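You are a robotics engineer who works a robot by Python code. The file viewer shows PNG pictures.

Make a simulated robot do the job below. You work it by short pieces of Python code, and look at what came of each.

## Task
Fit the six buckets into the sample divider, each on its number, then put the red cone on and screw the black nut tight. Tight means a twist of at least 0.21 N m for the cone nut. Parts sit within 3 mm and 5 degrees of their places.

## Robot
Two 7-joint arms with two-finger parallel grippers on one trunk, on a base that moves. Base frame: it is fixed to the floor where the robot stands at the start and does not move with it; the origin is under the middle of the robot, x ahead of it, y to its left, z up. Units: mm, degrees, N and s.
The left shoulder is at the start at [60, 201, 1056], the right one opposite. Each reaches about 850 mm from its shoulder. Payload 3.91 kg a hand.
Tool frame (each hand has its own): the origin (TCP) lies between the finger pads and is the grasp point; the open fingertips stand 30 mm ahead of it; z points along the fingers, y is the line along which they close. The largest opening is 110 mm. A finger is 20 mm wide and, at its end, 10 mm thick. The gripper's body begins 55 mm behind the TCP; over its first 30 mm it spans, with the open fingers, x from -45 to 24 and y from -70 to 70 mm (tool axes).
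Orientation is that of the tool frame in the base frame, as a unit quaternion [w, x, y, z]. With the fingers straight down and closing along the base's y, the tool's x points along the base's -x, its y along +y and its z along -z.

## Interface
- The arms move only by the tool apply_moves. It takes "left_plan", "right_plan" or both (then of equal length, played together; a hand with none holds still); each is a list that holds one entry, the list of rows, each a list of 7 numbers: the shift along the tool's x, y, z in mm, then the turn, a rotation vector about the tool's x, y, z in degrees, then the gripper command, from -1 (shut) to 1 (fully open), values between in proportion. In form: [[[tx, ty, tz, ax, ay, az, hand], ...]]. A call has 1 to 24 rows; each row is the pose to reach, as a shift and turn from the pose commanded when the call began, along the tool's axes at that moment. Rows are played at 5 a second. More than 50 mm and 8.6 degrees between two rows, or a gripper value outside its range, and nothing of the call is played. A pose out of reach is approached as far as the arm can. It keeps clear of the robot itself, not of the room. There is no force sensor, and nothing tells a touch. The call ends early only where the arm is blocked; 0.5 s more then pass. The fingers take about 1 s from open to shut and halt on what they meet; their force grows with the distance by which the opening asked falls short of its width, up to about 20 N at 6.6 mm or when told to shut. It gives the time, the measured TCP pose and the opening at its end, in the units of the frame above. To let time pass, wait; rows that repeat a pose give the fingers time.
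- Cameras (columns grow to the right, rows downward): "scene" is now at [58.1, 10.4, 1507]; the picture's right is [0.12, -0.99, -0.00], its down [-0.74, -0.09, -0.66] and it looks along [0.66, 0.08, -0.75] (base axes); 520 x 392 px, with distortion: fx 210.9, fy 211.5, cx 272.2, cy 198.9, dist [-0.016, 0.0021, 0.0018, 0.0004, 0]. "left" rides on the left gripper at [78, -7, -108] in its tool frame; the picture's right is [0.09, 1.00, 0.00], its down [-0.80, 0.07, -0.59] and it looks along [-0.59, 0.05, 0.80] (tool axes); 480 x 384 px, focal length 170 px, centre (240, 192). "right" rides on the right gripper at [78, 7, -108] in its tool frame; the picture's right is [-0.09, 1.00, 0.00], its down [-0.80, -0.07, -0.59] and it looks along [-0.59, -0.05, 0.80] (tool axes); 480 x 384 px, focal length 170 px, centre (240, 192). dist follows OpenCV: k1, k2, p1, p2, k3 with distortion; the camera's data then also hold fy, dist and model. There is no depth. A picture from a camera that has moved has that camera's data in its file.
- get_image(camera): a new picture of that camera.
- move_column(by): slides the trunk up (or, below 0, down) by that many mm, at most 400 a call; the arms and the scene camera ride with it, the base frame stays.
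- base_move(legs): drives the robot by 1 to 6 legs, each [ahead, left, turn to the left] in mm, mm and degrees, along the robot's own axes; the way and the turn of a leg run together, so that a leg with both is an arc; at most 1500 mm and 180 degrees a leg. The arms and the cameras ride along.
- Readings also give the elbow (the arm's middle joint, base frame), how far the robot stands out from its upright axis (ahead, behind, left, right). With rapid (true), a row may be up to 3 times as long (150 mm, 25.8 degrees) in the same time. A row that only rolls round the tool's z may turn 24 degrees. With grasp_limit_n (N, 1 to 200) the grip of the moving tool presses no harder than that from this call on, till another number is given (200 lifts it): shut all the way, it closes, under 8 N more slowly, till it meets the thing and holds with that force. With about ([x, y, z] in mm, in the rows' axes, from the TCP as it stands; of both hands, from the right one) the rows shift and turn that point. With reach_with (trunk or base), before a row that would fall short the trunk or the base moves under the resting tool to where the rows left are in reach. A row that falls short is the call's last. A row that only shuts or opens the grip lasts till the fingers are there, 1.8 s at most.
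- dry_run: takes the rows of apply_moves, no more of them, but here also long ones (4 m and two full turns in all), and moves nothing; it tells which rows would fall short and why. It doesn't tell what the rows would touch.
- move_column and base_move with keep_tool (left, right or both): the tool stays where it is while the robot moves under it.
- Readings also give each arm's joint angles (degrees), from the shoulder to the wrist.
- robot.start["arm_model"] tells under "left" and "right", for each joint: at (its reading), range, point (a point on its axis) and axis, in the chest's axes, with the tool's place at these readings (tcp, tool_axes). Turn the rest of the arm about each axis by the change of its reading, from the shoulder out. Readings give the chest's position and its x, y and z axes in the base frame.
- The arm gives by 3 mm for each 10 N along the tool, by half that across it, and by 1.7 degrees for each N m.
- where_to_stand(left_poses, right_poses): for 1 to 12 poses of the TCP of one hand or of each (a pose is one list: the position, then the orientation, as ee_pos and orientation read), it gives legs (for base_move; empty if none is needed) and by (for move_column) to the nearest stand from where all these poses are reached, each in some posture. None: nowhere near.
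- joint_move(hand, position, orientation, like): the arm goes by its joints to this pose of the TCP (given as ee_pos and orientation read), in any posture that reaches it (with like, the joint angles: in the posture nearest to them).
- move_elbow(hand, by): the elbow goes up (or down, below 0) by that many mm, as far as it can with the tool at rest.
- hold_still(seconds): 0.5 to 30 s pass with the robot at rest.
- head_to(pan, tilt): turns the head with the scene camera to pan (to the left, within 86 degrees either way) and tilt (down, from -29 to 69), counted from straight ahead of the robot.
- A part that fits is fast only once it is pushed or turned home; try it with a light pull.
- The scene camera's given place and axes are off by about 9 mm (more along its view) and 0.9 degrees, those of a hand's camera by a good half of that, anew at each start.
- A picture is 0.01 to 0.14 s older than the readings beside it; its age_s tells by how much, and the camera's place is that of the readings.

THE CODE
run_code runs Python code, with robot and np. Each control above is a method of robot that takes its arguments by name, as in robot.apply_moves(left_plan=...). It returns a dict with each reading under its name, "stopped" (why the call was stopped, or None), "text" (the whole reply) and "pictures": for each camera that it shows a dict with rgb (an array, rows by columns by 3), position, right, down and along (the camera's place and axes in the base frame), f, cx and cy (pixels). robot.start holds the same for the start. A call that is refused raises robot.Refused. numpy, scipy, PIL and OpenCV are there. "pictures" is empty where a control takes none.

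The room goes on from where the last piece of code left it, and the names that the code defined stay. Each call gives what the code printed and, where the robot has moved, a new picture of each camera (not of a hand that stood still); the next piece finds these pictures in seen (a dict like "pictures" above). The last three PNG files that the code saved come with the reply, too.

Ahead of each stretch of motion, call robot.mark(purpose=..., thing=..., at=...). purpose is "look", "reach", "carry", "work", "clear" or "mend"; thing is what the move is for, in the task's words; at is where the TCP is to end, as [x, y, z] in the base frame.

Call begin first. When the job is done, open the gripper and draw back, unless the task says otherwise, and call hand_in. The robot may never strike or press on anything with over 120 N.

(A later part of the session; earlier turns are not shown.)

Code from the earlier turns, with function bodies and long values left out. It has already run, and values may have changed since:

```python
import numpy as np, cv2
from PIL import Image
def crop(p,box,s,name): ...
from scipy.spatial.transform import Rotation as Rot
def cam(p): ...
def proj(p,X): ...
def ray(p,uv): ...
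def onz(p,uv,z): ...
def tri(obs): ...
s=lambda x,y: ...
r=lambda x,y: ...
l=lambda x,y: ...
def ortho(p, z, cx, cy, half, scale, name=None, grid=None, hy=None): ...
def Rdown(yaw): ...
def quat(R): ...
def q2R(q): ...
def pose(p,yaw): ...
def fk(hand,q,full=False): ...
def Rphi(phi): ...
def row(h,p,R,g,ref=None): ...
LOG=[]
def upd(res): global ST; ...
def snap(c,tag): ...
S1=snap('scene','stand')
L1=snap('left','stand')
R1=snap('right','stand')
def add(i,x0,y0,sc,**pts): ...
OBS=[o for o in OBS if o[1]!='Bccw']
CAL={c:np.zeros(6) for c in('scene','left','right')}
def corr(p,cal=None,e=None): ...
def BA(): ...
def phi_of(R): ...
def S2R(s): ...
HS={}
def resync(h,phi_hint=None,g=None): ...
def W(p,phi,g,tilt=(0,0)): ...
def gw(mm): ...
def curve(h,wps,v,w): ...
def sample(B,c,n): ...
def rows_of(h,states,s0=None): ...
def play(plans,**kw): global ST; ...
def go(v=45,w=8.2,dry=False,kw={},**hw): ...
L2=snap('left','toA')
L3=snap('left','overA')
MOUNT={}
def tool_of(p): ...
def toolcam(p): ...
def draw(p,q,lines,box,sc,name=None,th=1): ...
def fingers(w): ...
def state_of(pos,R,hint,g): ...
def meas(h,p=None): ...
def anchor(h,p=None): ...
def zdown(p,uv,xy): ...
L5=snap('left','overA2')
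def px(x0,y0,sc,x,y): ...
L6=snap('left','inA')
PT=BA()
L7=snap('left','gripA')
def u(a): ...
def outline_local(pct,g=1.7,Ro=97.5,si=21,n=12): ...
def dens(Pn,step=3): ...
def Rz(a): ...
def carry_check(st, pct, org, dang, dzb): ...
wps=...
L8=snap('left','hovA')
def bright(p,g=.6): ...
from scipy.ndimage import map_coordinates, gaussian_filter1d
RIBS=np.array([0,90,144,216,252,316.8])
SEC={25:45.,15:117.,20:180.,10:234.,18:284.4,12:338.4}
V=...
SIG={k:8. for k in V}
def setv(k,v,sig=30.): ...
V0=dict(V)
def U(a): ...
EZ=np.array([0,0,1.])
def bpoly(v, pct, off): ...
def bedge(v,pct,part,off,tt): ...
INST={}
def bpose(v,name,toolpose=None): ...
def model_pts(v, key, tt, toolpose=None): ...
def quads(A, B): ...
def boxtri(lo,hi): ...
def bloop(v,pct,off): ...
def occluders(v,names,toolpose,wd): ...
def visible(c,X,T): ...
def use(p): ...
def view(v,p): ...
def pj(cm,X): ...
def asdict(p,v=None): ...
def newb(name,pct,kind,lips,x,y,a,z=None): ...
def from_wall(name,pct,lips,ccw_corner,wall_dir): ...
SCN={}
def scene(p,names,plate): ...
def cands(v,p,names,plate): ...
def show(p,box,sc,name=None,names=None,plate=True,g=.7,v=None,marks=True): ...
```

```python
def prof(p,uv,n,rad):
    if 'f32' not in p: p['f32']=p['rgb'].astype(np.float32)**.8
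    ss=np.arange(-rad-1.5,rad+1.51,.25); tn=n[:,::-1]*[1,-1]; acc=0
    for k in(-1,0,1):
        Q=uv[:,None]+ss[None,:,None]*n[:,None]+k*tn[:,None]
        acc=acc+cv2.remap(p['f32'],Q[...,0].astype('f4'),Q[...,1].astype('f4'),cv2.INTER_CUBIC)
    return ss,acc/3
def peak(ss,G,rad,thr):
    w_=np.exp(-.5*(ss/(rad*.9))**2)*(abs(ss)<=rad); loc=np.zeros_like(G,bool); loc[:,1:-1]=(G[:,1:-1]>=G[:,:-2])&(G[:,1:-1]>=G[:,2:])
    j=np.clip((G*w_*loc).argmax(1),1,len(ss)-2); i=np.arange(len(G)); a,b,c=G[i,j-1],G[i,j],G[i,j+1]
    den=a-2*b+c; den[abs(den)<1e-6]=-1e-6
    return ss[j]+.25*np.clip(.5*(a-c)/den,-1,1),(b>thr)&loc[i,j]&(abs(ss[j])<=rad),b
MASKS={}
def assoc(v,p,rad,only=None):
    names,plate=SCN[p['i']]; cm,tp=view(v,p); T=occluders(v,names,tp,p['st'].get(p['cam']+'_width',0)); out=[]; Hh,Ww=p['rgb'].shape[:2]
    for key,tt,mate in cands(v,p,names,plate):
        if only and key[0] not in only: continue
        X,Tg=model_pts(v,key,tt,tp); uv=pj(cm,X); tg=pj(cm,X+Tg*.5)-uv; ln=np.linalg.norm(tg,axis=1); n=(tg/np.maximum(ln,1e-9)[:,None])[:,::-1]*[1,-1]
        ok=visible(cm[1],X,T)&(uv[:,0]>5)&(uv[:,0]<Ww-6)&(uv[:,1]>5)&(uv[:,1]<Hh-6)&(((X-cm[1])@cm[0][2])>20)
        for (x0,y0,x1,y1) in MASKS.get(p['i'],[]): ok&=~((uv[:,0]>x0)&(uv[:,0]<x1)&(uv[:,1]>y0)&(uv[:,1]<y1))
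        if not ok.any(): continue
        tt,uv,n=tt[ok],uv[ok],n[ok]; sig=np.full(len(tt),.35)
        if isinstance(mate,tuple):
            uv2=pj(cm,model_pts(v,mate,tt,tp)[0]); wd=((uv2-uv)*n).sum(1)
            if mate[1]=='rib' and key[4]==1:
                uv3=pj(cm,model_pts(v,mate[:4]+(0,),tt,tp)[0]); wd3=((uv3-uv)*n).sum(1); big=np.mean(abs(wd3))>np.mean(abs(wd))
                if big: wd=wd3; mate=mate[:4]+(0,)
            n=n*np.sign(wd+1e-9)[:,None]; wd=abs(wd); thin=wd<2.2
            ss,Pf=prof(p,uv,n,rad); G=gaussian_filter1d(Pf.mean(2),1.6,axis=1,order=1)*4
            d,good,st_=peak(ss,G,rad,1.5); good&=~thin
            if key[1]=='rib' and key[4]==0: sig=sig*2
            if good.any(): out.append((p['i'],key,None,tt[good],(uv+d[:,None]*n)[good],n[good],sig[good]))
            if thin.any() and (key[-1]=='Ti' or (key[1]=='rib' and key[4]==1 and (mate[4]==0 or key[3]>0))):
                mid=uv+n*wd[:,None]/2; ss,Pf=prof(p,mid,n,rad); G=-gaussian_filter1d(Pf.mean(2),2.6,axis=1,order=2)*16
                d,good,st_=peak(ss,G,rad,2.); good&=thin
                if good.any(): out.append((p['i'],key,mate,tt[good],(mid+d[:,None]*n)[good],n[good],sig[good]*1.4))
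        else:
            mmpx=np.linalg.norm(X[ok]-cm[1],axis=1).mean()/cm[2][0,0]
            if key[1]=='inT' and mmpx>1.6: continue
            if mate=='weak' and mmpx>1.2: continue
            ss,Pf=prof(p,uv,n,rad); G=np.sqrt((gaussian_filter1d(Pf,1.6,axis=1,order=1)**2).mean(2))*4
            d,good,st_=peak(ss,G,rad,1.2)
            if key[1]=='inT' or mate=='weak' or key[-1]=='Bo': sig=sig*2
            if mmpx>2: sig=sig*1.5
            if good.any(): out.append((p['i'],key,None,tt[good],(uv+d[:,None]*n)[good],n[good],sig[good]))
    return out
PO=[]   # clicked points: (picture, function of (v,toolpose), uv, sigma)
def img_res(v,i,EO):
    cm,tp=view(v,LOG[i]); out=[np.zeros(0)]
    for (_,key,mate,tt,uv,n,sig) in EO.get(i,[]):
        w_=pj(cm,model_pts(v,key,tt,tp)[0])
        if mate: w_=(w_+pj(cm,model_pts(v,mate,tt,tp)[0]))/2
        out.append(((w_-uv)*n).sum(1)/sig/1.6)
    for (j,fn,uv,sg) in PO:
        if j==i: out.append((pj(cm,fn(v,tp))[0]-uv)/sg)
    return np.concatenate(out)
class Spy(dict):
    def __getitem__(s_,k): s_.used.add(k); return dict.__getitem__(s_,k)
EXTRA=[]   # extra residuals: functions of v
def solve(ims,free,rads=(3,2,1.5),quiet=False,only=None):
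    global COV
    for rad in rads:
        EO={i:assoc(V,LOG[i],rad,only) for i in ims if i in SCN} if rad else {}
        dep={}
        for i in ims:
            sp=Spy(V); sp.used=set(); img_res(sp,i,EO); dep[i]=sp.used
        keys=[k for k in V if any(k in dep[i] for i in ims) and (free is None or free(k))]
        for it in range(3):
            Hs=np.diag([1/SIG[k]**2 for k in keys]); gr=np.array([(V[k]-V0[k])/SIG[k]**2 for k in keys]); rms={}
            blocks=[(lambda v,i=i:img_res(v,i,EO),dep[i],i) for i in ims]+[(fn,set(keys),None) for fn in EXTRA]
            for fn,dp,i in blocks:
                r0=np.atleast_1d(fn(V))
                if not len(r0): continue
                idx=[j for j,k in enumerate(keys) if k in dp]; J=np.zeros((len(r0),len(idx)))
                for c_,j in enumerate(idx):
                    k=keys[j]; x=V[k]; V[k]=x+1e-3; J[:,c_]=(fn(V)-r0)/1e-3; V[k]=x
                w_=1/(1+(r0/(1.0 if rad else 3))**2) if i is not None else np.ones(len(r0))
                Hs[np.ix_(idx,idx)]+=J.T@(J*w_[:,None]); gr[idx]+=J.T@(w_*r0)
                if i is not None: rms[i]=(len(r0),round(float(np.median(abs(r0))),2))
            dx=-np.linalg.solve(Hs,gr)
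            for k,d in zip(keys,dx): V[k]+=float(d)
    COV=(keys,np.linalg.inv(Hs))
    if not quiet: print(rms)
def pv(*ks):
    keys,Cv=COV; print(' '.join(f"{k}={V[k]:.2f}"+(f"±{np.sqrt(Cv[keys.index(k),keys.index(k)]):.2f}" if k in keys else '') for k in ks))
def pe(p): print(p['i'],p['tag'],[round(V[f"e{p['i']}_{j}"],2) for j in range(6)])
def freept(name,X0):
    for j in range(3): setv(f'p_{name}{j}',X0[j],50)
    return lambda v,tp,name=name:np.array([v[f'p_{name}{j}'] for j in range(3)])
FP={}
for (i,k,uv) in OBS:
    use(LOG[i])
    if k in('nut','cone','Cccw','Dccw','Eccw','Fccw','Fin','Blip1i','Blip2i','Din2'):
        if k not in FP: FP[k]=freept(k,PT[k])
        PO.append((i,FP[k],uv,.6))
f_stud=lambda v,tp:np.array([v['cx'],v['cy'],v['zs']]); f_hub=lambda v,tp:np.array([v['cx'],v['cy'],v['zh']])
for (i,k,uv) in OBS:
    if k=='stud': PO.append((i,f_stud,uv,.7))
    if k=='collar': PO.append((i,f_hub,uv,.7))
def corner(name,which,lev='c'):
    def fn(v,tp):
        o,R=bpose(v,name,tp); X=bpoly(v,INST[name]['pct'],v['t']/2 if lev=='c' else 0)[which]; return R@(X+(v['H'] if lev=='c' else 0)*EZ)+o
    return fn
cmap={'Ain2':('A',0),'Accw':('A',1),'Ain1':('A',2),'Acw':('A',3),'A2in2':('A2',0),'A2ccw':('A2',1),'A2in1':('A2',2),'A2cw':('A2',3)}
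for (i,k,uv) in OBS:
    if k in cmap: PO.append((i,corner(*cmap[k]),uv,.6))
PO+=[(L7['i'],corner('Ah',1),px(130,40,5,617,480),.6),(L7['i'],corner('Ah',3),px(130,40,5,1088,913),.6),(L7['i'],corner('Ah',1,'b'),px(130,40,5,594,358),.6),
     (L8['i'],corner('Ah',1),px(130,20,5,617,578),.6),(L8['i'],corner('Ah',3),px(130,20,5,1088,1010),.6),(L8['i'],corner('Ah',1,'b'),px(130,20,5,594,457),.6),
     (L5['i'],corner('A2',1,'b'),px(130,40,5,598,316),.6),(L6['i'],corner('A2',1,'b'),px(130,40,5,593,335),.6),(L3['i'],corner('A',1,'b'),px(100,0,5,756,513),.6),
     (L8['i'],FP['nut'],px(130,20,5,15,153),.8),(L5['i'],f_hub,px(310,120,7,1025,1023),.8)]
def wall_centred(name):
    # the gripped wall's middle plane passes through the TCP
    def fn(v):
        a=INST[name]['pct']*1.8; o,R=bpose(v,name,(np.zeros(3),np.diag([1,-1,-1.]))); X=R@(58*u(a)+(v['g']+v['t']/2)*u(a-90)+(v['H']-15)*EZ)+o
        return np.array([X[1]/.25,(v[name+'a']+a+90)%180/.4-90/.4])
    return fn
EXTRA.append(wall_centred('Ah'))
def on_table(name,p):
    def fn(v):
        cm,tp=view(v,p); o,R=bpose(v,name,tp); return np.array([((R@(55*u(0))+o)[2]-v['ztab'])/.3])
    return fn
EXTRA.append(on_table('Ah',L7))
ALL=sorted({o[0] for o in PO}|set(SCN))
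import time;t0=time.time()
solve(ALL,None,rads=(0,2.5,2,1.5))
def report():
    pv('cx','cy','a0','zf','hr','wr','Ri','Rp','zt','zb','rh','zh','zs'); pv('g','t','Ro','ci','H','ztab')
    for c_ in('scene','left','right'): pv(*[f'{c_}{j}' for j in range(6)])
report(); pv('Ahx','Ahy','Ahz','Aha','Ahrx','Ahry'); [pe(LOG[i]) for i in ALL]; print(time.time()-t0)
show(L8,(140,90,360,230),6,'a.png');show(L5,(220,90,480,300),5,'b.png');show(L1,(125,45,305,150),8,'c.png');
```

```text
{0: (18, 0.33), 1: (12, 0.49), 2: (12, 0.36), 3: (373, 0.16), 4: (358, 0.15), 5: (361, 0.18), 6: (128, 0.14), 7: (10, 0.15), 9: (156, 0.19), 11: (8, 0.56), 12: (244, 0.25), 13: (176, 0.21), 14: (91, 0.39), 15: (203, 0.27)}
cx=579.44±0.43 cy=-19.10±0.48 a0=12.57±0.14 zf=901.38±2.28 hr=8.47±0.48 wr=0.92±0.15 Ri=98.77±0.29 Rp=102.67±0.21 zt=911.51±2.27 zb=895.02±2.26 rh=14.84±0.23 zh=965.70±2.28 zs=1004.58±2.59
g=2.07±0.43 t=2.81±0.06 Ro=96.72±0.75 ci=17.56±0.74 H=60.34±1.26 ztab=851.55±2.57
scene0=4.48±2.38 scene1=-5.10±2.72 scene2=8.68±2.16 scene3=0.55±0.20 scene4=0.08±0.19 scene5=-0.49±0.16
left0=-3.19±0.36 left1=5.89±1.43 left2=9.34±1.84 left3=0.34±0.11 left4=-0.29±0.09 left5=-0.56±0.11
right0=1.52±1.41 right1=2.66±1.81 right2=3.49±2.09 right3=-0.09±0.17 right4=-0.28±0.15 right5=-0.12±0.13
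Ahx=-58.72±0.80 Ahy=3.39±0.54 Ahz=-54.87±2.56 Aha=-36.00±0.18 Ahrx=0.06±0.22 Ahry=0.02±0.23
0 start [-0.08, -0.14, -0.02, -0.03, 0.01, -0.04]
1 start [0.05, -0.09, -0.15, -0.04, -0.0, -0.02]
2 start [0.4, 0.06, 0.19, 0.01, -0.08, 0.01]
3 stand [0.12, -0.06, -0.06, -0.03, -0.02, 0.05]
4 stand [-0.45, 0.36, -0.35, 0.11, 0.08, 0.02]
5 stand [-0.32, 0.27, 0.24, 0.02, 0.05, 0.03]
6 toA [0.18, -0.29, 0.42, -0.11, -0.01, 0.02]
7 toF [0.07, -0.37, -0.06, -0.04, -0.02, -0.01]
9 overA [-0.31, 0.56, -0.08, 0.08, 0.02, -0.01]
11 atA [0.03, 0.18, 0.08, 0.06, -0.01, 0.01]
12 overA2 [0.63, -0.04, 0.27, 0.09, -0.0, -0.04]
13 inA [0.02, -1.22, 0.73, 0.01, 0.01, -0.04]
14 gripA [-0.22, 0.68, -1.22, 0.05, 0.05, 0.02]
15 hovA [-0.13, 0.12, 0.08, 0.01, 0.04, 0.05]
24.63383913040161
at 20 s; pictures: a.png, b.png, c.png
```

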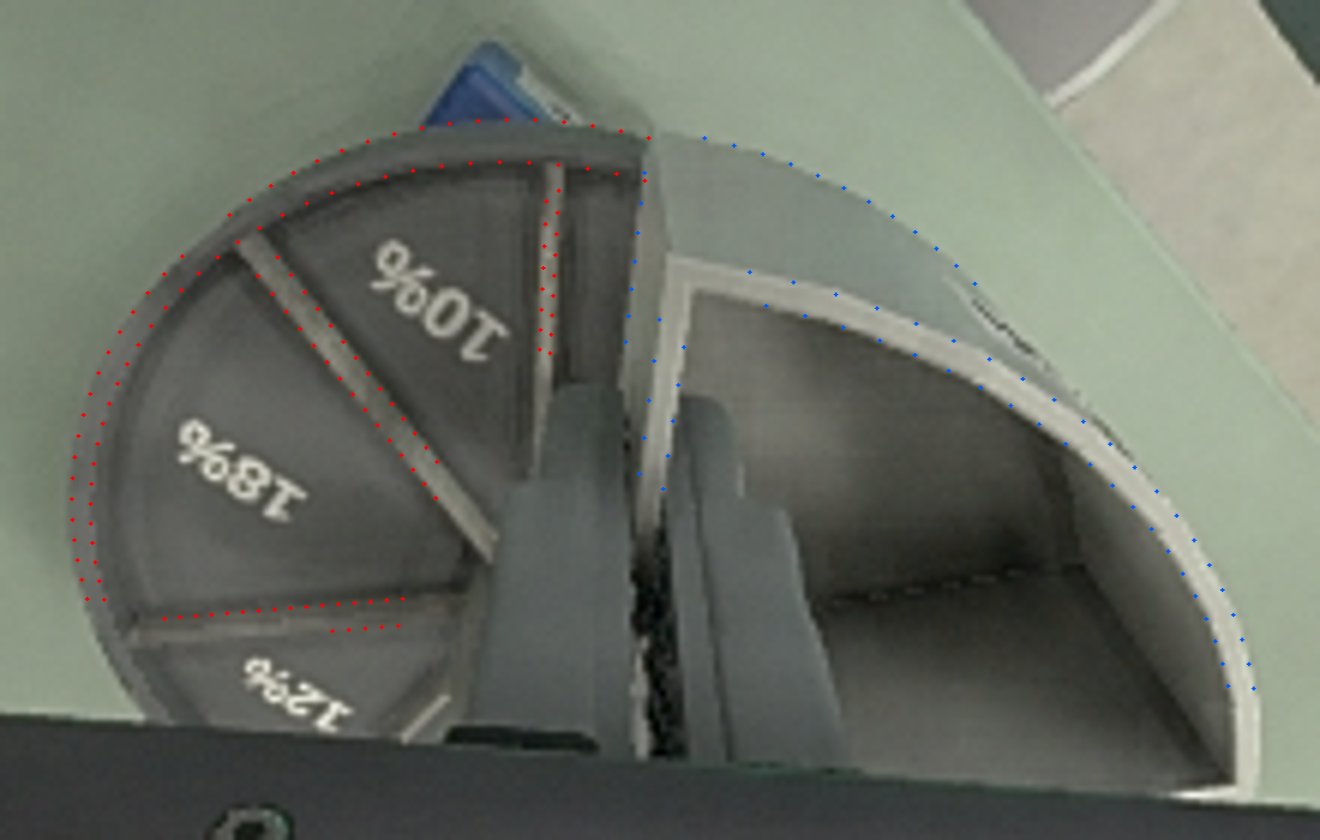

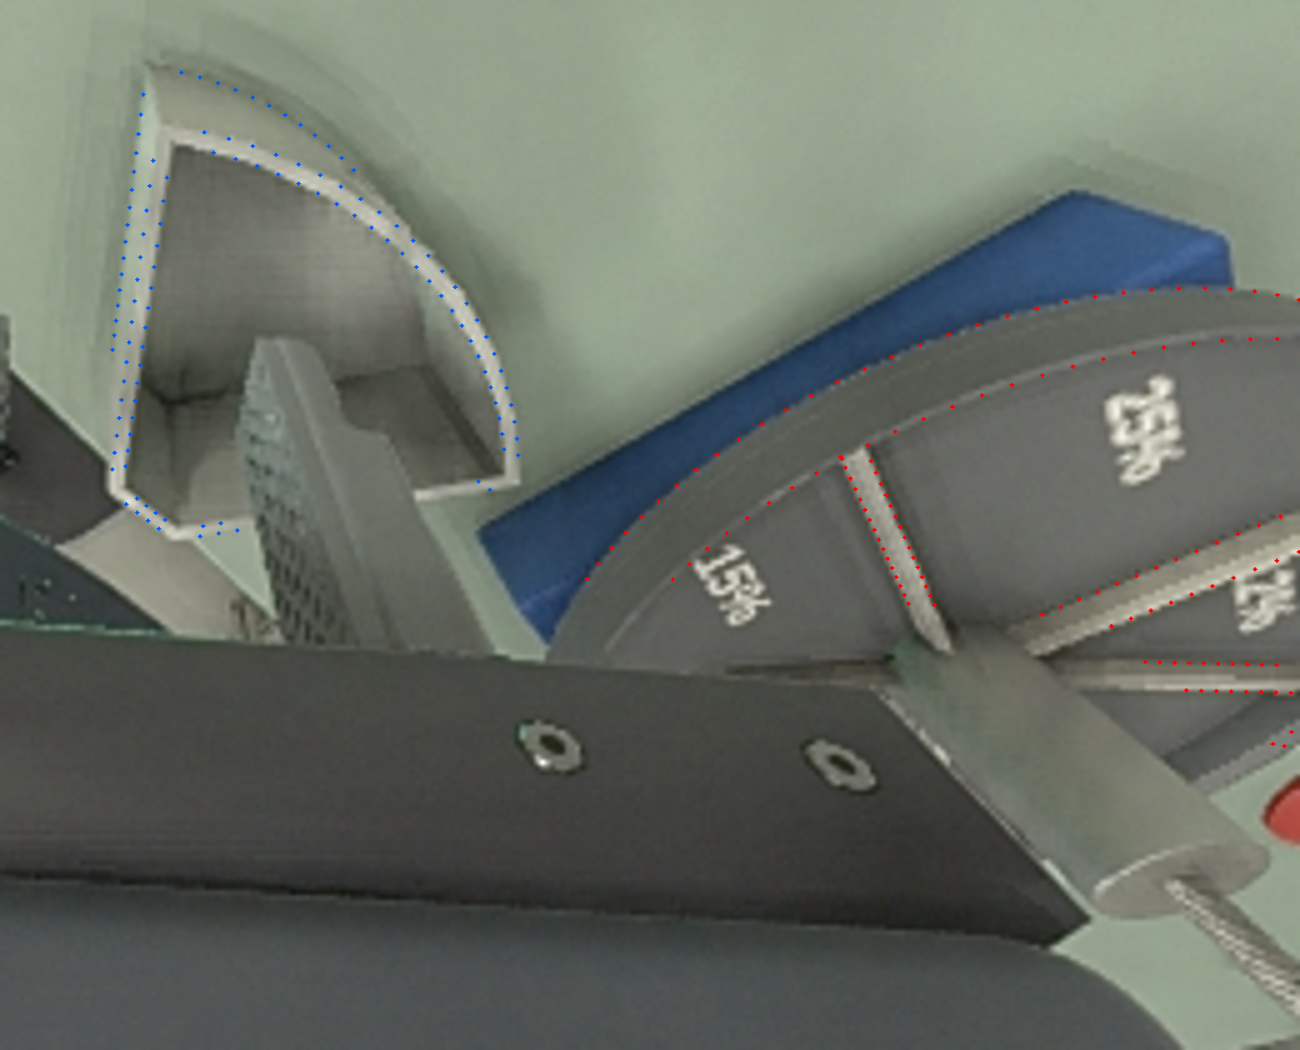

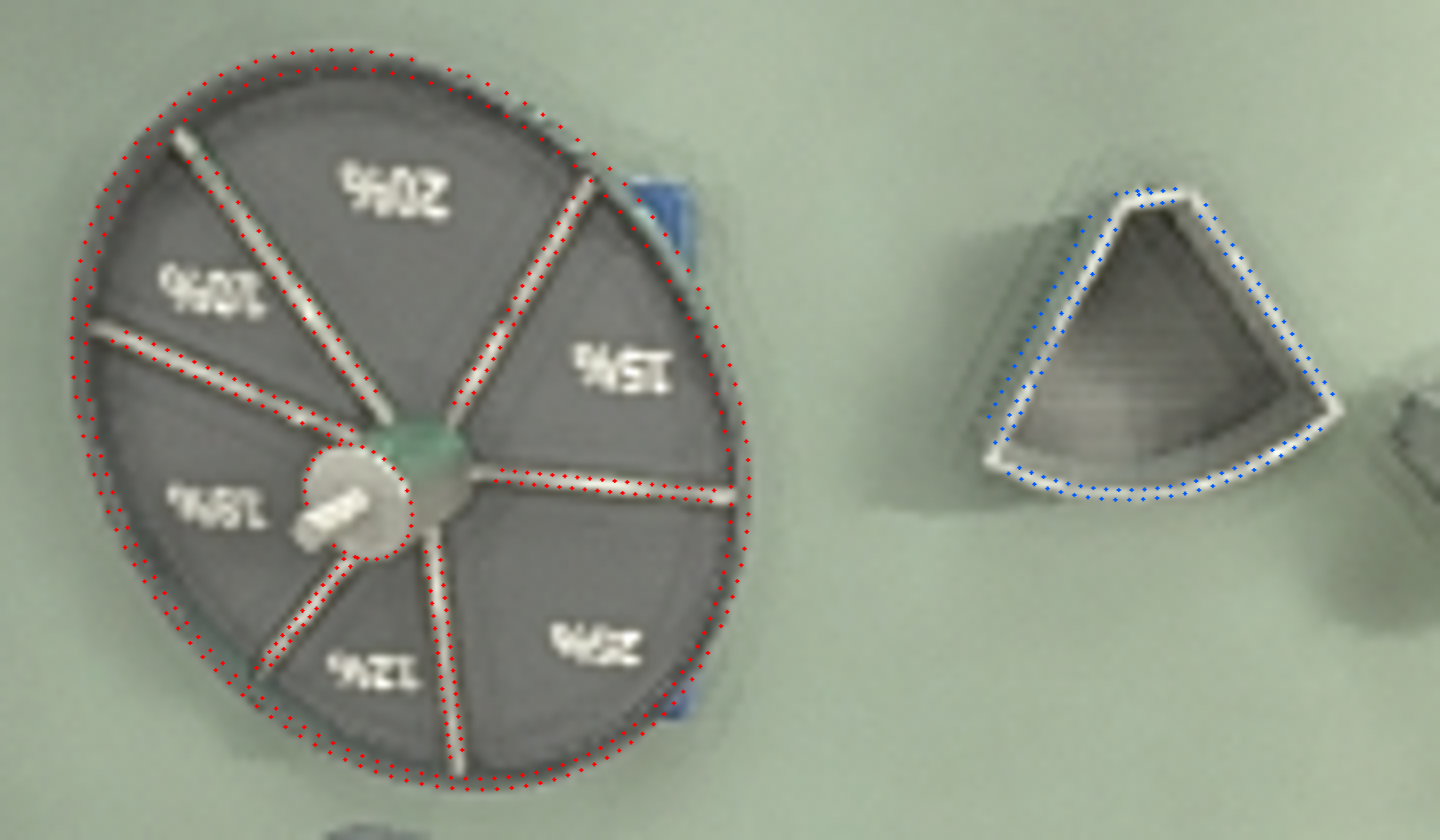

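```python
setv('Rb',101,3)
_mp=model_pts
def model_pts(v,key,tt,toolpose=None):
    if key[0]=='P' and key[1]=='outB': return np.array([v['cx'],v['cy'],0])+v['Rb']*U(tt)+v['zb']*EZ,U(np.asarray(tt)+90)
    return _mp(v,key,tt,toolpose)
def resid(p,rad=2):
    cm,tp=view(V,p)
    for (_,key,mate,tt,uv,n,sig) in assoc(V,p,rad):
        w_=pj(cm,model_pts(V,key,tt,tp)[0])
        if mate: w_=(w_+pj(cm,model_pts(V,mate,tt,tp)[0]))/2
        e=((uv-w_)*n).sum(1); print('  ',key,'mid' if mate else '',np.round(e[::max(1,len(e)//14)],1).tolist())
solve(ALL,None,rads=(2,1.5,1.5)); report(); pv('Rb','Ahx','Ahy','Ahz','Aha','Ahrx','Ahry')
for p in (L8,L5): print(p['tag']); resid(p)
show(L8,(235,100,360,230),10,'a.png');show(L8,(145,100,260,220),11,'b.png');
```

```text
{0: (18, 0.32), 1: (12, 0.51), 2: (12, 0.38), 3: (326, 0.16), 4: (323, 0.15), 5: (329, 0.18), 6: (97, 0.13), 7: (10, 0.18), 9: (132, 0.17), 11: (8, 0.54), 12: (218, 0.22), 13: (155, 0.26), 14: (83, 0.37), 15: (186, 0.24)}
cx=579.26±0.45 cy=-19.30±0.50 a0=12.54±0.14 zf=901.50±2.38 hr=8.39±0.48 wr=0.97±0.15 Ri=98.52±0.31 Rp=102.72±0.24 zt=911.02±2.37 zb=895.02 rh=14.84±0.23 zh=965.65±2.38 zs=1004.49±2.67
g=2.13±0.43 t=2.81±0.06 Ro=96.89±0.76 ci=17.69±0.75 H=60.87±1.28 ztab=850.84±2.68
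scene0=5.13±2.41 scene1=-5.76±2.76 scene2=8.38±2.23 scene3=0.48±0.21 scene4=0.04±0.19 scene5=-0.46±0.16
left0=-3.37±0.37 left1=6.06±1.49 left2=9.49±1.92 left3=0.39±0.12 left4=-0.27±0.09 left5=-0.49±0.11
right0=1.18±1.44 right1=2.82±1.84 right2=3.51±2.17 right3=-0.05±0.18 right4=-0.27±0.15 right5=-0.10±0.14
Rb=101.00 Ahx=-59.15±0.82 Ahy=3.40±0.55 Ahz=-55.81±2.67 Aha=-35.97±0.19 Ahrx=-0.02±0.22 Ahry=0.02±0.23
hovA
   ('P', 'rib', 3, 1, 1) mid [0.1, 0.1, -0.3, -0.5, -0.8, -0.6, -0.0, 0.3]
   ('P', 'rib', 4, 1, 1)  [0.1, 0.1, 0.1, 0.1, 0.1, -0.0, 0.1, 0.2, 0.1, 0.1, 0.0, 0.1, 0.0, 0.2, 0.1]
   ('P', 'rib', 4, -1, 0)  [-0.2, -0.2, -0.2, -0.3, -0.2, -0.3, -0.2, -0.2, -0.2, -0.2, -0.3, -0.2, -0.2, -0.2]
   ('P', 'rib', 5, 1, 1)  [0.1]
   ('P', 'rib', 5, -1, 0)  [-0.0, -0.2, -0.3, -0.4, -0.3, -0.1, -0.1, -0.3, 0.3, 0.2, -0.1, -0.2, 1.6, 0.4, 0.2]
   ('P', 'outT')  [0.5, 0.4, 0.3, 0.1, -0.1, -0.2, -0.3, -0.2, -0.3, -0.5, -0.5, -0.4, -0.9, -1.0, -1.0, -0.9, -0.8, -0.7]
   ('P', 'inT')  [0.2, 0.0, -0.3, -0.1, -0.5, 0.2, 0.5, 0.2, 0.1, 0.5, 0.5, 0.8, 0.2, 0.2, 0.5, 0.4, -0.0, 0.2]
   ('Ah', 'ccw', 'Ti')  [-0.3, -0.3, -0.1, -0.1, -0.1]
   ('Ah', 'ccw', 'Bo')  [-0.3, -0.4, -0.4, -0.3, -0.4, -0.2, -0.4]
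   ('Ah', 'ccw', 'To')  [0.2, 0.1, 0.3, 0.1, 0.1]
   ('Ah', 'arc', 'Ti')  [0.1, -0.0, 0.2, 0.0, 0.0, 0.1, 0.2, -0.1, -0.2, 0.0, 0.2, 0.1, 0.2, 0.7, 0.3, 0.2, 0.2, 0.5, 0.3, 0.2, 0.2]
   ('Ah', 'arc', 'To')  [-0.5, -0.4, 0.0, -0.2, -0.5, -0.3, -0.1, -0.2]
   ('Ah', 'arc', 'Bo')  [0.1, 0.1, -0.1, 0.1, 0.3, 0.0, -0.1, 0.2, 0.2, 0.1, -0.1, 0.1, 1.4]
   ('Ah', 'arc', 'To')  [-0.3, -0.3, -0.8, -0.3, -0.2, -0.3, -0.6, -0.1, -0.1, -0.4, -0.3, -0.2, -0.1]
overA2
   ('P', 'rib', 0, -1, 1)  [-0.1, -0.1, -0.2, -0.1, -0.2, -0.2, -0.2, -1.0]
   ('P', 'rib', 0, 1, 0)  [0.3, 0.3, 0.2, 0.3, 0.4, 0.1, 0.2, 0.2, 0.2, 0.2, 0.3, 0.3]
   ('P', 'rib', 1, -1, 1)  [0.3, 0.3, -0.1, -0.2, -0.1, -0.0, -0.1, -0.0, 0.2, 0.3, 0.1, 0.2, 0.1, -0.1, -0.0]
   ('P', 'rib', 1, 1, 0)  [-0.2, -0.2, -0.2, -0.3, -0.2, -0.2, -0.2, -0.1, -0.2, -0.2, -0.2, -0.2, -0.2, -0.1, -0.1, -0.4]
   ('P', 'rib', 5, -1, 1)  [0.2, 0.2, 0.3, 0.4, 0.5]
   ('P', 'rib', 5, 1, 0)  [-0.3, -0.2, 0.1, 0.1, 0.2, 0.2, 0.1, 0.1]
   ('P', 'inT')  [-0.7, -0.5, -1.1, -0.7, -0.5, -0.3, -0.2, -0.0, -0.0, -1.5, -1.3, -1.3, -1.3, -1.0, -0.9, 0.1, -1.1, 0.4, 0.4, -1.1, 0.4, 0.5, 1.0, -1.2, 0.6]
   ('A2', 'ccw', 'Ti')  [0.1, -0.1, 0.0, -0.0, 0.0, -0.2, 0.0, 0.1, 0.1, 0.1, 0.2, 0.0, 0.1, 0.1, -0.1, -0.1]
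   ('A2', 'ccw', 'Bo')  [0.7, 0.4, 0.1, 0.3, 0.1, -0.0, 0.1, -0.0, 0.3, 0.1, 0.1, 0.2, 0.0, 0.2, 0.0, 0.3]
   ('A2', 'ccw', 'To')  [-0.8, 0.2, -1.2, -0.1, -0.3, 0.0, -0.3, -0.2, 0.0, -0.5, -0.2, 0.2, 0.1, 0.3]
   ('A2', 'cw', 'Ti') mid [-0.4, -0.4, -0.5, -0.3]
   ('A2', 'arc', 'Ti')  [-0.0, 0.0, 0.2, -0.1, -0.2, 0.1, 0.3, -0.0, -0.0, 0.1, -0.2, -0.3, -0.2, 0.0, 0.1, -0.2, 0.0, 0.1, 0.0, -0.1, 0.0, 0.2, -0.2, 0.1]
   ('A2', 'arc', 'To')  [-0.2, -0.4, -0.2, -0.0, -0.0, -0.3, 0.1, 0.3, 0.2, -0.1, 0.3, 0.6]
   ('A2', 'arc', 'Bo')  [-0.9, 0.5, -1.1, 1.0, 1.6, 0.2, 0.8, 0.9, 0.7, 0.5, 0.4, 1.3]
   ('A2', 'arc', 'To')  [0.2, 0.2, -0.3, 0.3, 0.2, -0.0, -0.3, 0.2, 0.3, -1.6, -0.4, -0.6]
   ('A2', 'in', 'Ti')  [-0.0, -0.1, -0.0]
   ('A2', 'in', 'Ti') mid [-0.0]
   ('A2', 'in', 'To')  [-0.1, -0.2, -0.1]
at 20 s; pictures: a.png, b.png
```

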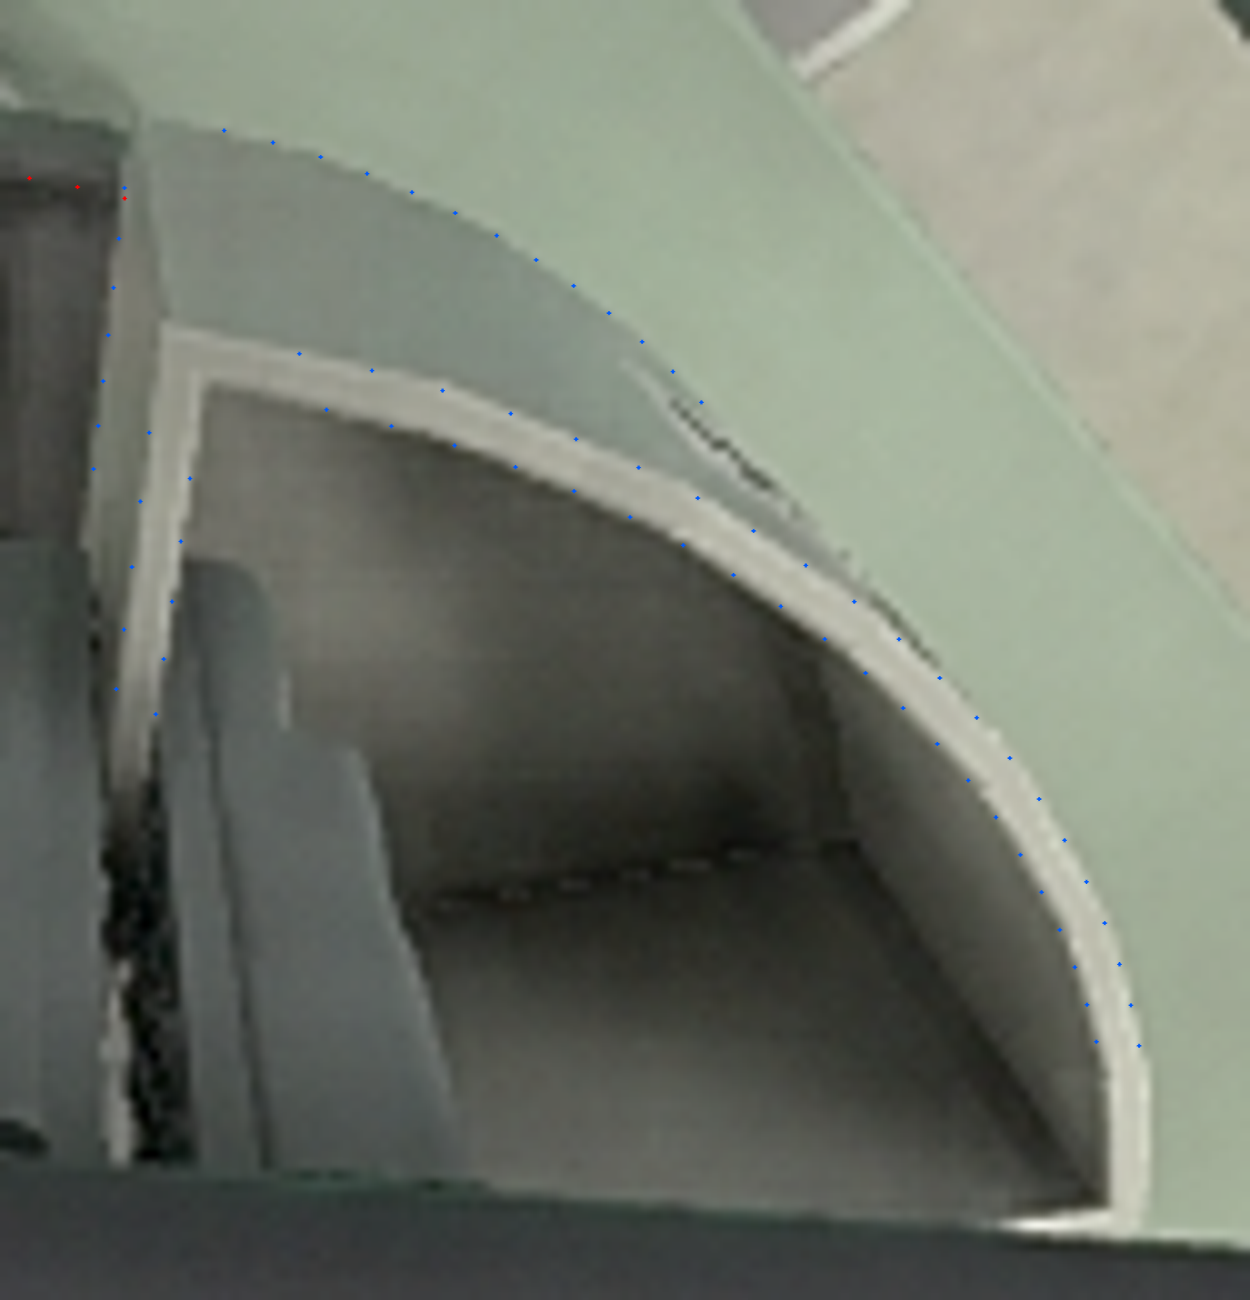

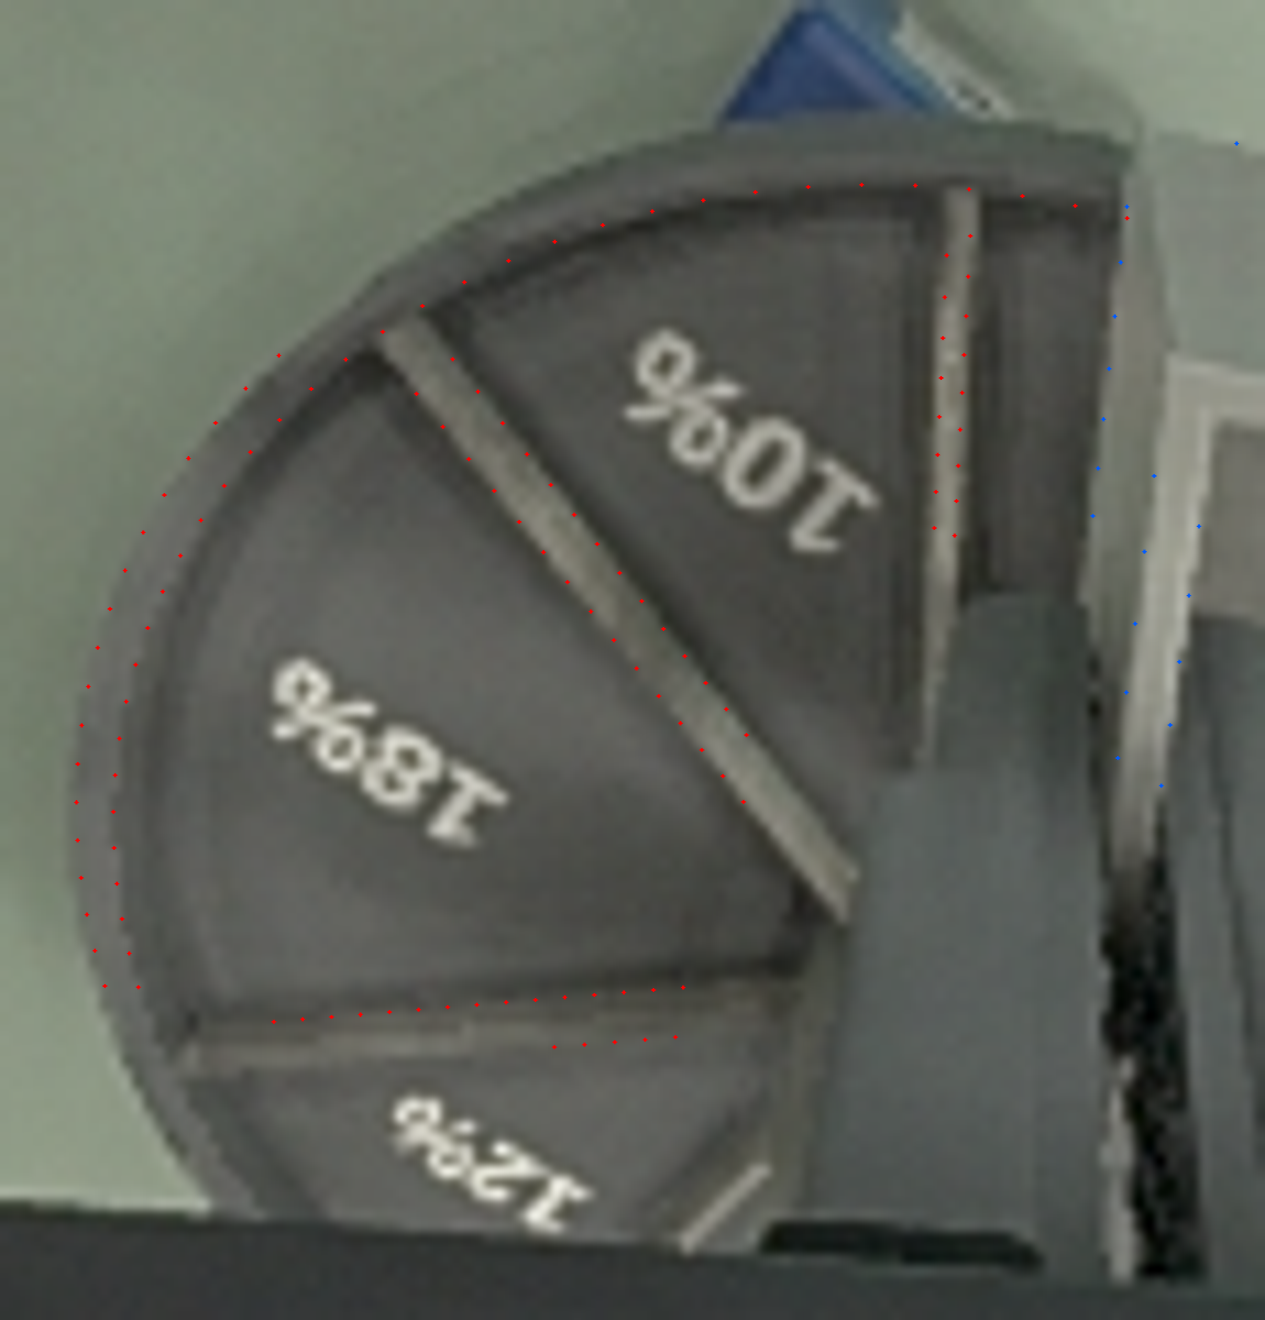

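```python
_occ=occluders
def occluders(v,names,toolpose,wd):
    T=_occ(v,names,toolpose,wd); C=np.array([v['cx'],v['cy'],0]); c=U(np.linspace(0,360,49))
    T[:96]=quads(C+(min(v['Rb'],v['Rp'])-1)*c+(v['zb']+1)*EZ,C+(min(v['Rb'],v['Rp'])-1)*c+(v['zt']-.3)*EZ); return T
solve(ALL,None,rads=(2,1.5)); report(); pv('Rb','Ahx','Ahy','Ahz','Aha','Ahrx','Ahry')
def off_report(name,p):
    cm,tp=view(V,p); o,R=bpose(V,name,tp); pct=INST[name]['pct']; am=V['a0']+SEC[pct]; C=np.array([V['cx'],V['cy'],V['zf']]); Ra=Rz(am)
    pts=np.array(list(bpoly(V,pct,0)[:4])+[[V['Ro'],0,0],[60,0,0]]); X=(pts@R.T+o-C)@Ra; a=pct*1.8
    rv=Rot.from_matrix(Ra.T@R).as_rotvec(degrees=True)
    print(name,'offset at middle (out,ccw,up)',np.round(X[5]-pts[5],2).tolist(),'tilt,yaw',np.round(rv,2).tolist())
    print('   gaps ccw rib',np.round(-X[:2]@u(a+90)-V['wr'],2).tolist(),'cw rib',np.round(-X[2:4]@u(-a-90)-V['wr'],2).tolist(),'rim',np.round(V['Ri']-np.linalg.norm(X[[1,4,3],:2],axis=1),2).tolist(),'heights',np.round(X[:5,2],1).tolist())
def target(h,name,p,dz,out=0.2,tilt=1.):
    cm,(t,Rt)=view(V,p); o,R=bpose(V,name,(t,Rt)); am=V['a0']+SEC[INST[name]['pct']]
    Rd=Rz(am); od=np.array([V['cx'],V['cy'],V['zf']+dz])+out*u(am)
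    D=Rd@R.T
    if tilt<1:
        yaw=phi_of(D); rv=Rot.from_matrix(D@Rz(-yaw)).as_rotvec(); D=Rot.from_rotvec(rv*tilt).as_matrix()@Rz(yaw)
    mid=np.array([60,0,0.]); td=od+Rd@mid+D@(t-(o+R@mid))
    a=state_of(t,Rt,HS[h][3],-1); b=state_of(td,D@Rt,HS[h][3],-1); print('delta',np.round(b-a,2).tolist())
    return HS[h]+(b-a)
off_report('Ah',L8)
TG=target('left','Ah',L8,14.); print(TG)
mid=(HS['left']+TG)/2; mid[:2]=HS['left'][:2]*.45+TG[:2]*.55
go(left=[mid,TG],v=9)
L9=snap('left','nearA'); L9['i']=len(LOG)-1; scene(L9,['Ah'],1)
solve([L9['i']],lambda k:k.startswith(f"e{L9['i']}_"),rads=(3,2,1.5)); pe(L9); off_report('Ah',L9)
show(L9,(120,80,360,230),6,'a.png');
```

```text
{0: (18, 0.34), 1: (12, 0.5), 2: (12, 0.35), 3: (373, 0.16), 4: (358, 0.15), 5: (361, 0.18), 6: (128, 0.14), 7: (10, 0.15), 9: (156, 0.19), 11: (8, 0.55), 12: (248, 0.26), 13: (177, 0.22), 14: (91, 0.35), 15: (204, 0.26)}
cx=579.44±0.43 cy=-19.06±0.48 a0=12.55±0.14 zf=901.44±2.28 hr=8.50±0.48 wr=0.91±0.15 Ri=98.80±0.28 Rp=102.88±0.23 zt=910.83±2.27 zb=895.06±2.27 rh=14.84±0.23 zh=965.74±2.28 zs=1004.60±2.59
g=2.08±0.43 t=2.81±0.06 Ro=96.74±0.75 ci=17.57±0.74 H=60.29±1.26 ztab=851.64±2.57
scene0=4.61±2.37 scene1=-5.40±2.72 scene2=8.75±2.16 scene3=0.52±0.20 scene4=0.07±0.19 scene5=-0.47±0.16
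left0=-3.20±0.36 left1=5.85±1.43 left2=9.29±1.84 left3=0.32±0.11 left4=-0.28±0.09 left5=-0.55±0.11
right0=1.58±1.42 right1=2.75±1.81 right2=3.52±2.09 right3=-0.08±0.17 right4=-0.29±0.15 right5=-0.11±0.13
Rb=102.64±0.25 Ahx=-58.69±0.80 Ahy=3.40±0.54 Ahz=-54.77±2.56 Aha=-36.00±0.18 Ahrx=0.06±0.22 Ahry=0.02±0.23
Ah offset at middle (out,ccw,up) [19.13, -1.04, 42.87] tilt,yaw [0.29, 0.06, -0.74]
   gaps ccw rib [12.89, 13.88] cw rib [11.94, 10.96] rim [-14.18, -17.08, -14.2] heights [43.0, 43.1, 42.9, 42.6, 42.8]
delta [19.19, 3.06, -29.04, 0.74, 0.27, 0.12, 0.0]
[537.2 -60.9 971.  228.7   0.3   0.1  -1. ]
left t 20.9 cmd [537.2 -60.9 971.  228.7   0.3   0.1] meas [539.  -62.6 970.6 228.8   0.1   0. ] w 2.8 q [-55.2, 39.1, -9.0, 103.8, -9.9, 52.9, 91.1] elbow [355.9, 106.4, 1362.2]
{17: (210, 0.3)}
17 nearA [0.25, -0.06, -0.12, -0.01, 0.0, 0.0]
Ah offset at middle (out,ccw,up) [0.2, 0.53, 13.25] tilt,yaw [-0.06, 0.03, 0.28]
   gaps ccw rib [1.0, 0.62] cw rib [1.58, 1.96] rim [1.76, 1.86, 2.03] heights [13.3, 13.2, 13.3, 13.3, 13.2]
at 21 s; pictures: scene, left, a.png
```

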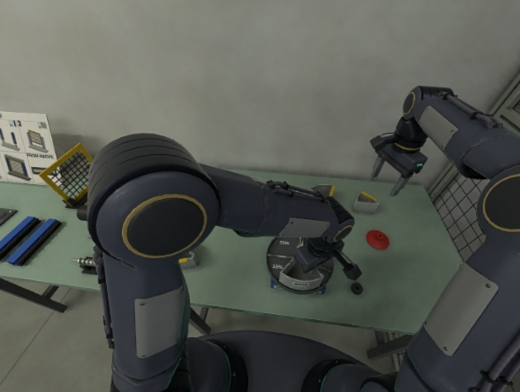

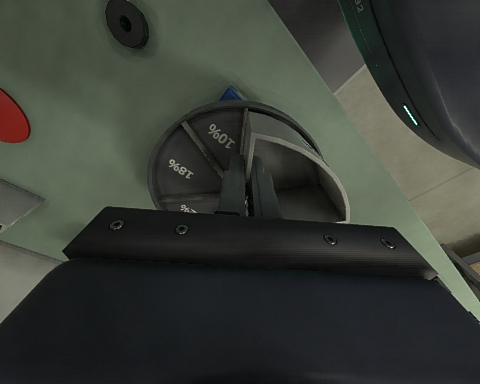

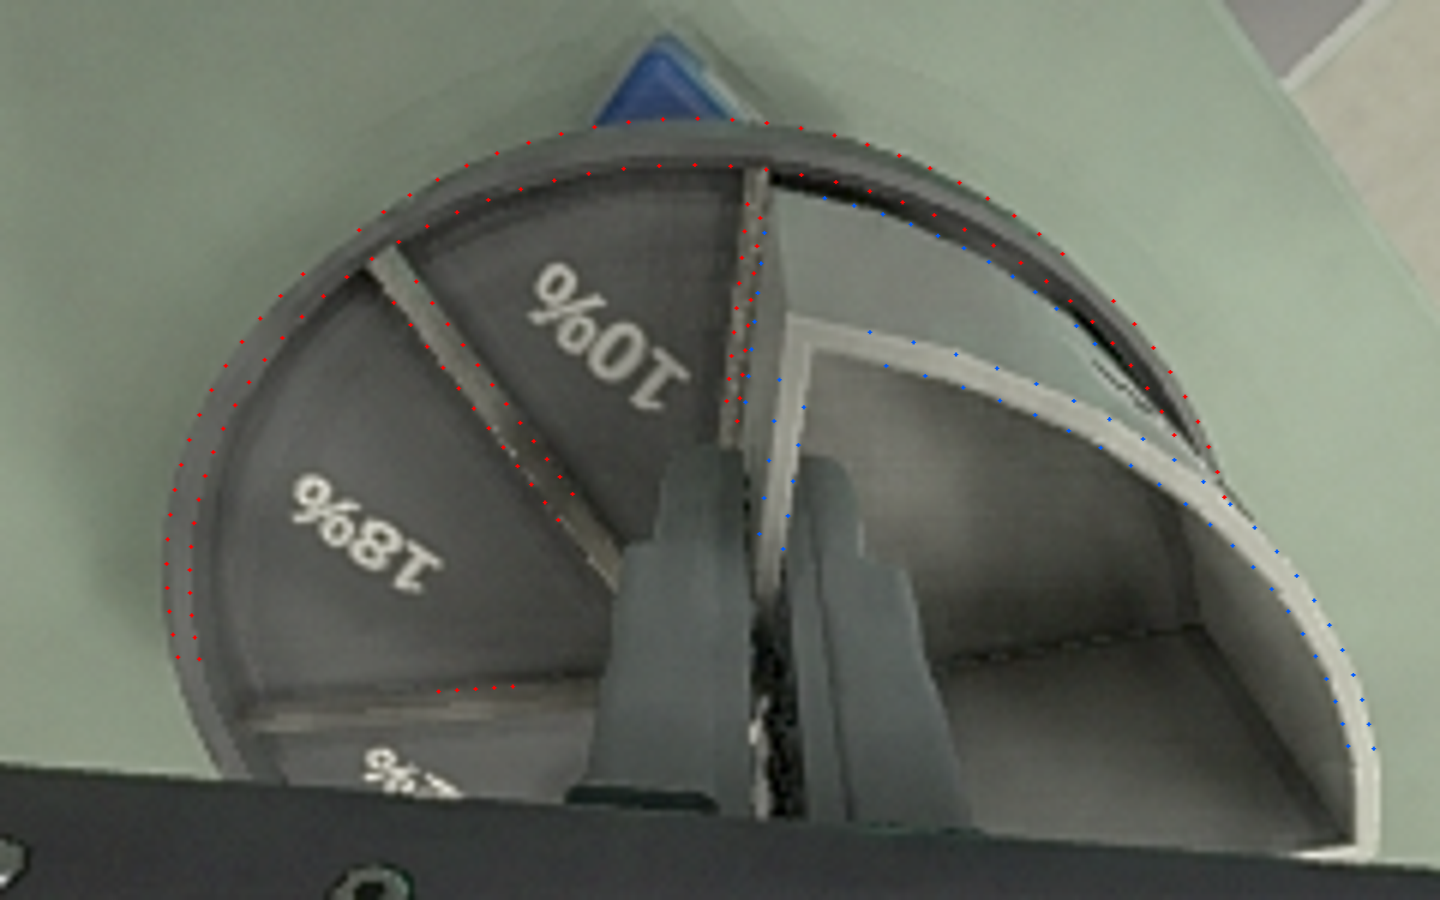

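```python
ALL=sorted(set(ALL)|set(SCN))
_view=view
for c_ in('left','right'): setv(c_+'f',0,.01); setv(c_+'k',0,.01)
def view(v,p):
    cm,tp=_view(v,p)
    if p['cam']=='scene': return cm,tp
    K=cm[2].copy(); K[0,0]*=1+v[p['cam']+'f']/100; K[1,1]=K[0,0]; d=np.array([v[p['cam']+'k']/100,0,0,0,0])
    return (cm[0],cm[1],K,d),tp
Vsave=dict(V)
for k in('leftf','leftk'): SIG[k]=2.
solve(ALL,None,rads=(2,1.5)); report(); pv('leftf','leftk','Rb','Ahx','Ahy','Ahz','Aha','Ahrx','Ahry'); off_report('Ah',L9)
resid(L9)
crop(bright(L9),(200,90,330,180),11,'a.png')
```

```text
{0: (18, 0.32), 1: (12, 0.53), 2: (12, 0.32), 3: (373, 0.17), 4: (358, 0.15), 5: (361, 0.18), 6: (125, 0.14), 7: (10, 0.1), 9: (155, 0.19), 11: (8, 0.53), 12: (244, 0.26), 13: (172, 0.23), 14: (92, 0.35), 15: (199, 0.2), 17: (212, 0.24)}
cx=579.14±0.38 cy=-18.92±0.42 a0=12.56±0.13 zf=901.24±2.27 hr=8.49±0.44 wr=0.96±0.12 Ri=98.34±0.25 Rp=102.67±0.23 zt=910.85±2.25 zb=895.31±2.26 rh=14.80±0.23 zh=965.61±2.27 zs=1004.32±2.58
g=2.00±0.41 t=2.81±0.05 Ro=96.57±0.73 ci=17.41±0.71 H=60.27±1.22 ztab=852.07±2.55
scene0=5.01±2.36 scene1=-5.59±2.71 scene2=10.36±2.22 scene3=0.47±0.20 scene4=0.05±0.19 scene5=-0.40±0.16
left0=-3.28±0.36 left1=6.73±1.42 left2=7.84±1.92 left3=0.49±0.11 left4=-0.25±0.09 left5=-0.52±0.11
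right0=1.46±1.40 right1=1.92±1.81 right2=4.56±2.11 right3=-0.08±0.17 right4=-0.24±0.15 right5=-0.04±0.14
leftf=0.71±0.35 leftk=0.45±0.17 Rb=102.30±0.24 Ahx=-58.63±0.75 Ahy=3.26±0.52 Ahz=-54.19±2.56 Aha=-36.01±0.18 Ahrx=0.05±0.20 Ahry=0.01±0.21
Ah offset at middle (out,ccw,up) [0.17, 0.24, 13.64] tilt,yaw [-0.08, -0.0, 0.24]
   gaps ccw rib [1.07, 0.75] cw rib [1.22, 1.54] rim [1.63, 1.6, 1.63] heights [13.6, 13.6, 13.7, 13.7, 13.6]
   ('P', 'rib', 3, -1, 1)  [0.2, 0.4, 0.7, 0.4, 0.5, 0.3, 0.1, -0.1, -0.1]
   ('P', 'rib', 3, 1, 0)  [-0.4, -0.7, -0.2, -0.6, -0.1, -0.4, -0.4, -0.4]
   ('P', 'rib', 4, 1, 1)  [-0.2, -0.1, -0.2, -0.3, 0.0, 0.2, 0.2, -0.1, 0.0, 0.3, 0.0]
   ('P', 'rib', 4, -1, 0)  [-0.6, -0.8, -0.9, -1.2, -0.9, -0.5, -0.4, -0.4, -0.4, -0.4, -0.4, -0.3]
   ('P', 'rib', 5, -1, 0)  [-0.2]
   ('P', 'outT')  [-0.2, -0.5, -0.3, -0.2, -0.2, -0.2, 0.1, 0.1, 0.3, 0.5, 0.3, 0.4, 0.1, 0.0, -0.1, -0.0, -0.3, -0.3, -0.3, -0.5, -0.7, -0.6, -0.7, -1.0, -0.8, -1.0]
   ('P', 'outB')  [-0.3, -0.1, -0.2, -0.1, 0.1, 0.0, -0.1, -0.1, -0.0, -0.0, 0.4, -1.1, 0.3, -0.0, -0.2, 0.2, 0.0, 0.0, 0.1, -0.1, 0.1, 0.3, 0.1, 0.2]
   ('P', 'inT')  [-1.1, 1.6, 2.0, -0.3, -2.1, -0.1, 0.2, -0.1, -2.0, 0.2, 0.3, 0.8, 0.1, 0.2, 0.3, 0.4]
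   ('Ah', 'ccw', 'Ti')  [-0.3, -0.3, -0.0, 0.0, -0.1]
   ('Ah', 'ccw', 'Bo')  [-0.1, 0.1, -0.1, 0.2, -0.1, 0.2, -1.2]
   ('Ah', 'ccw', 'To')  [0.2, 0.1, 0.2, 0.0, 0.0]
   ('Ah', 'arc', 'Ti')  [0.2, -0.0, 0.2, -0.0, -0.0, 0.1, 0.2, -0.2, -0.2, -0.0, 0.1, 0.1, 0.2, 0.7, 0.3, 0.1, 0.2, 0.4, 0.2, 0.1, 0.1]
   ('Ah', 'arc', 'To')  [-0.4, -0.3, 0.1, -0.0, -0.3, -0.2, 0.0, -0.1]
   ('Ah', 'arc', 'Bo')  [-0.0, -0.2, -0.3, -0.1, 0.2, 0.0, -0.1, 0.1, 0.1, -0.1, -0.4, -0.1, -0.1]
   ('Ah', 'arc', 'To')  [-0.3, -0.3, -0.7, -0.2, -0.1, -0.3, -0.4, -0.1, 0.0, -0.2, -0.2, -0.0, 0.1]
at 21 s; pictures: a.png
```

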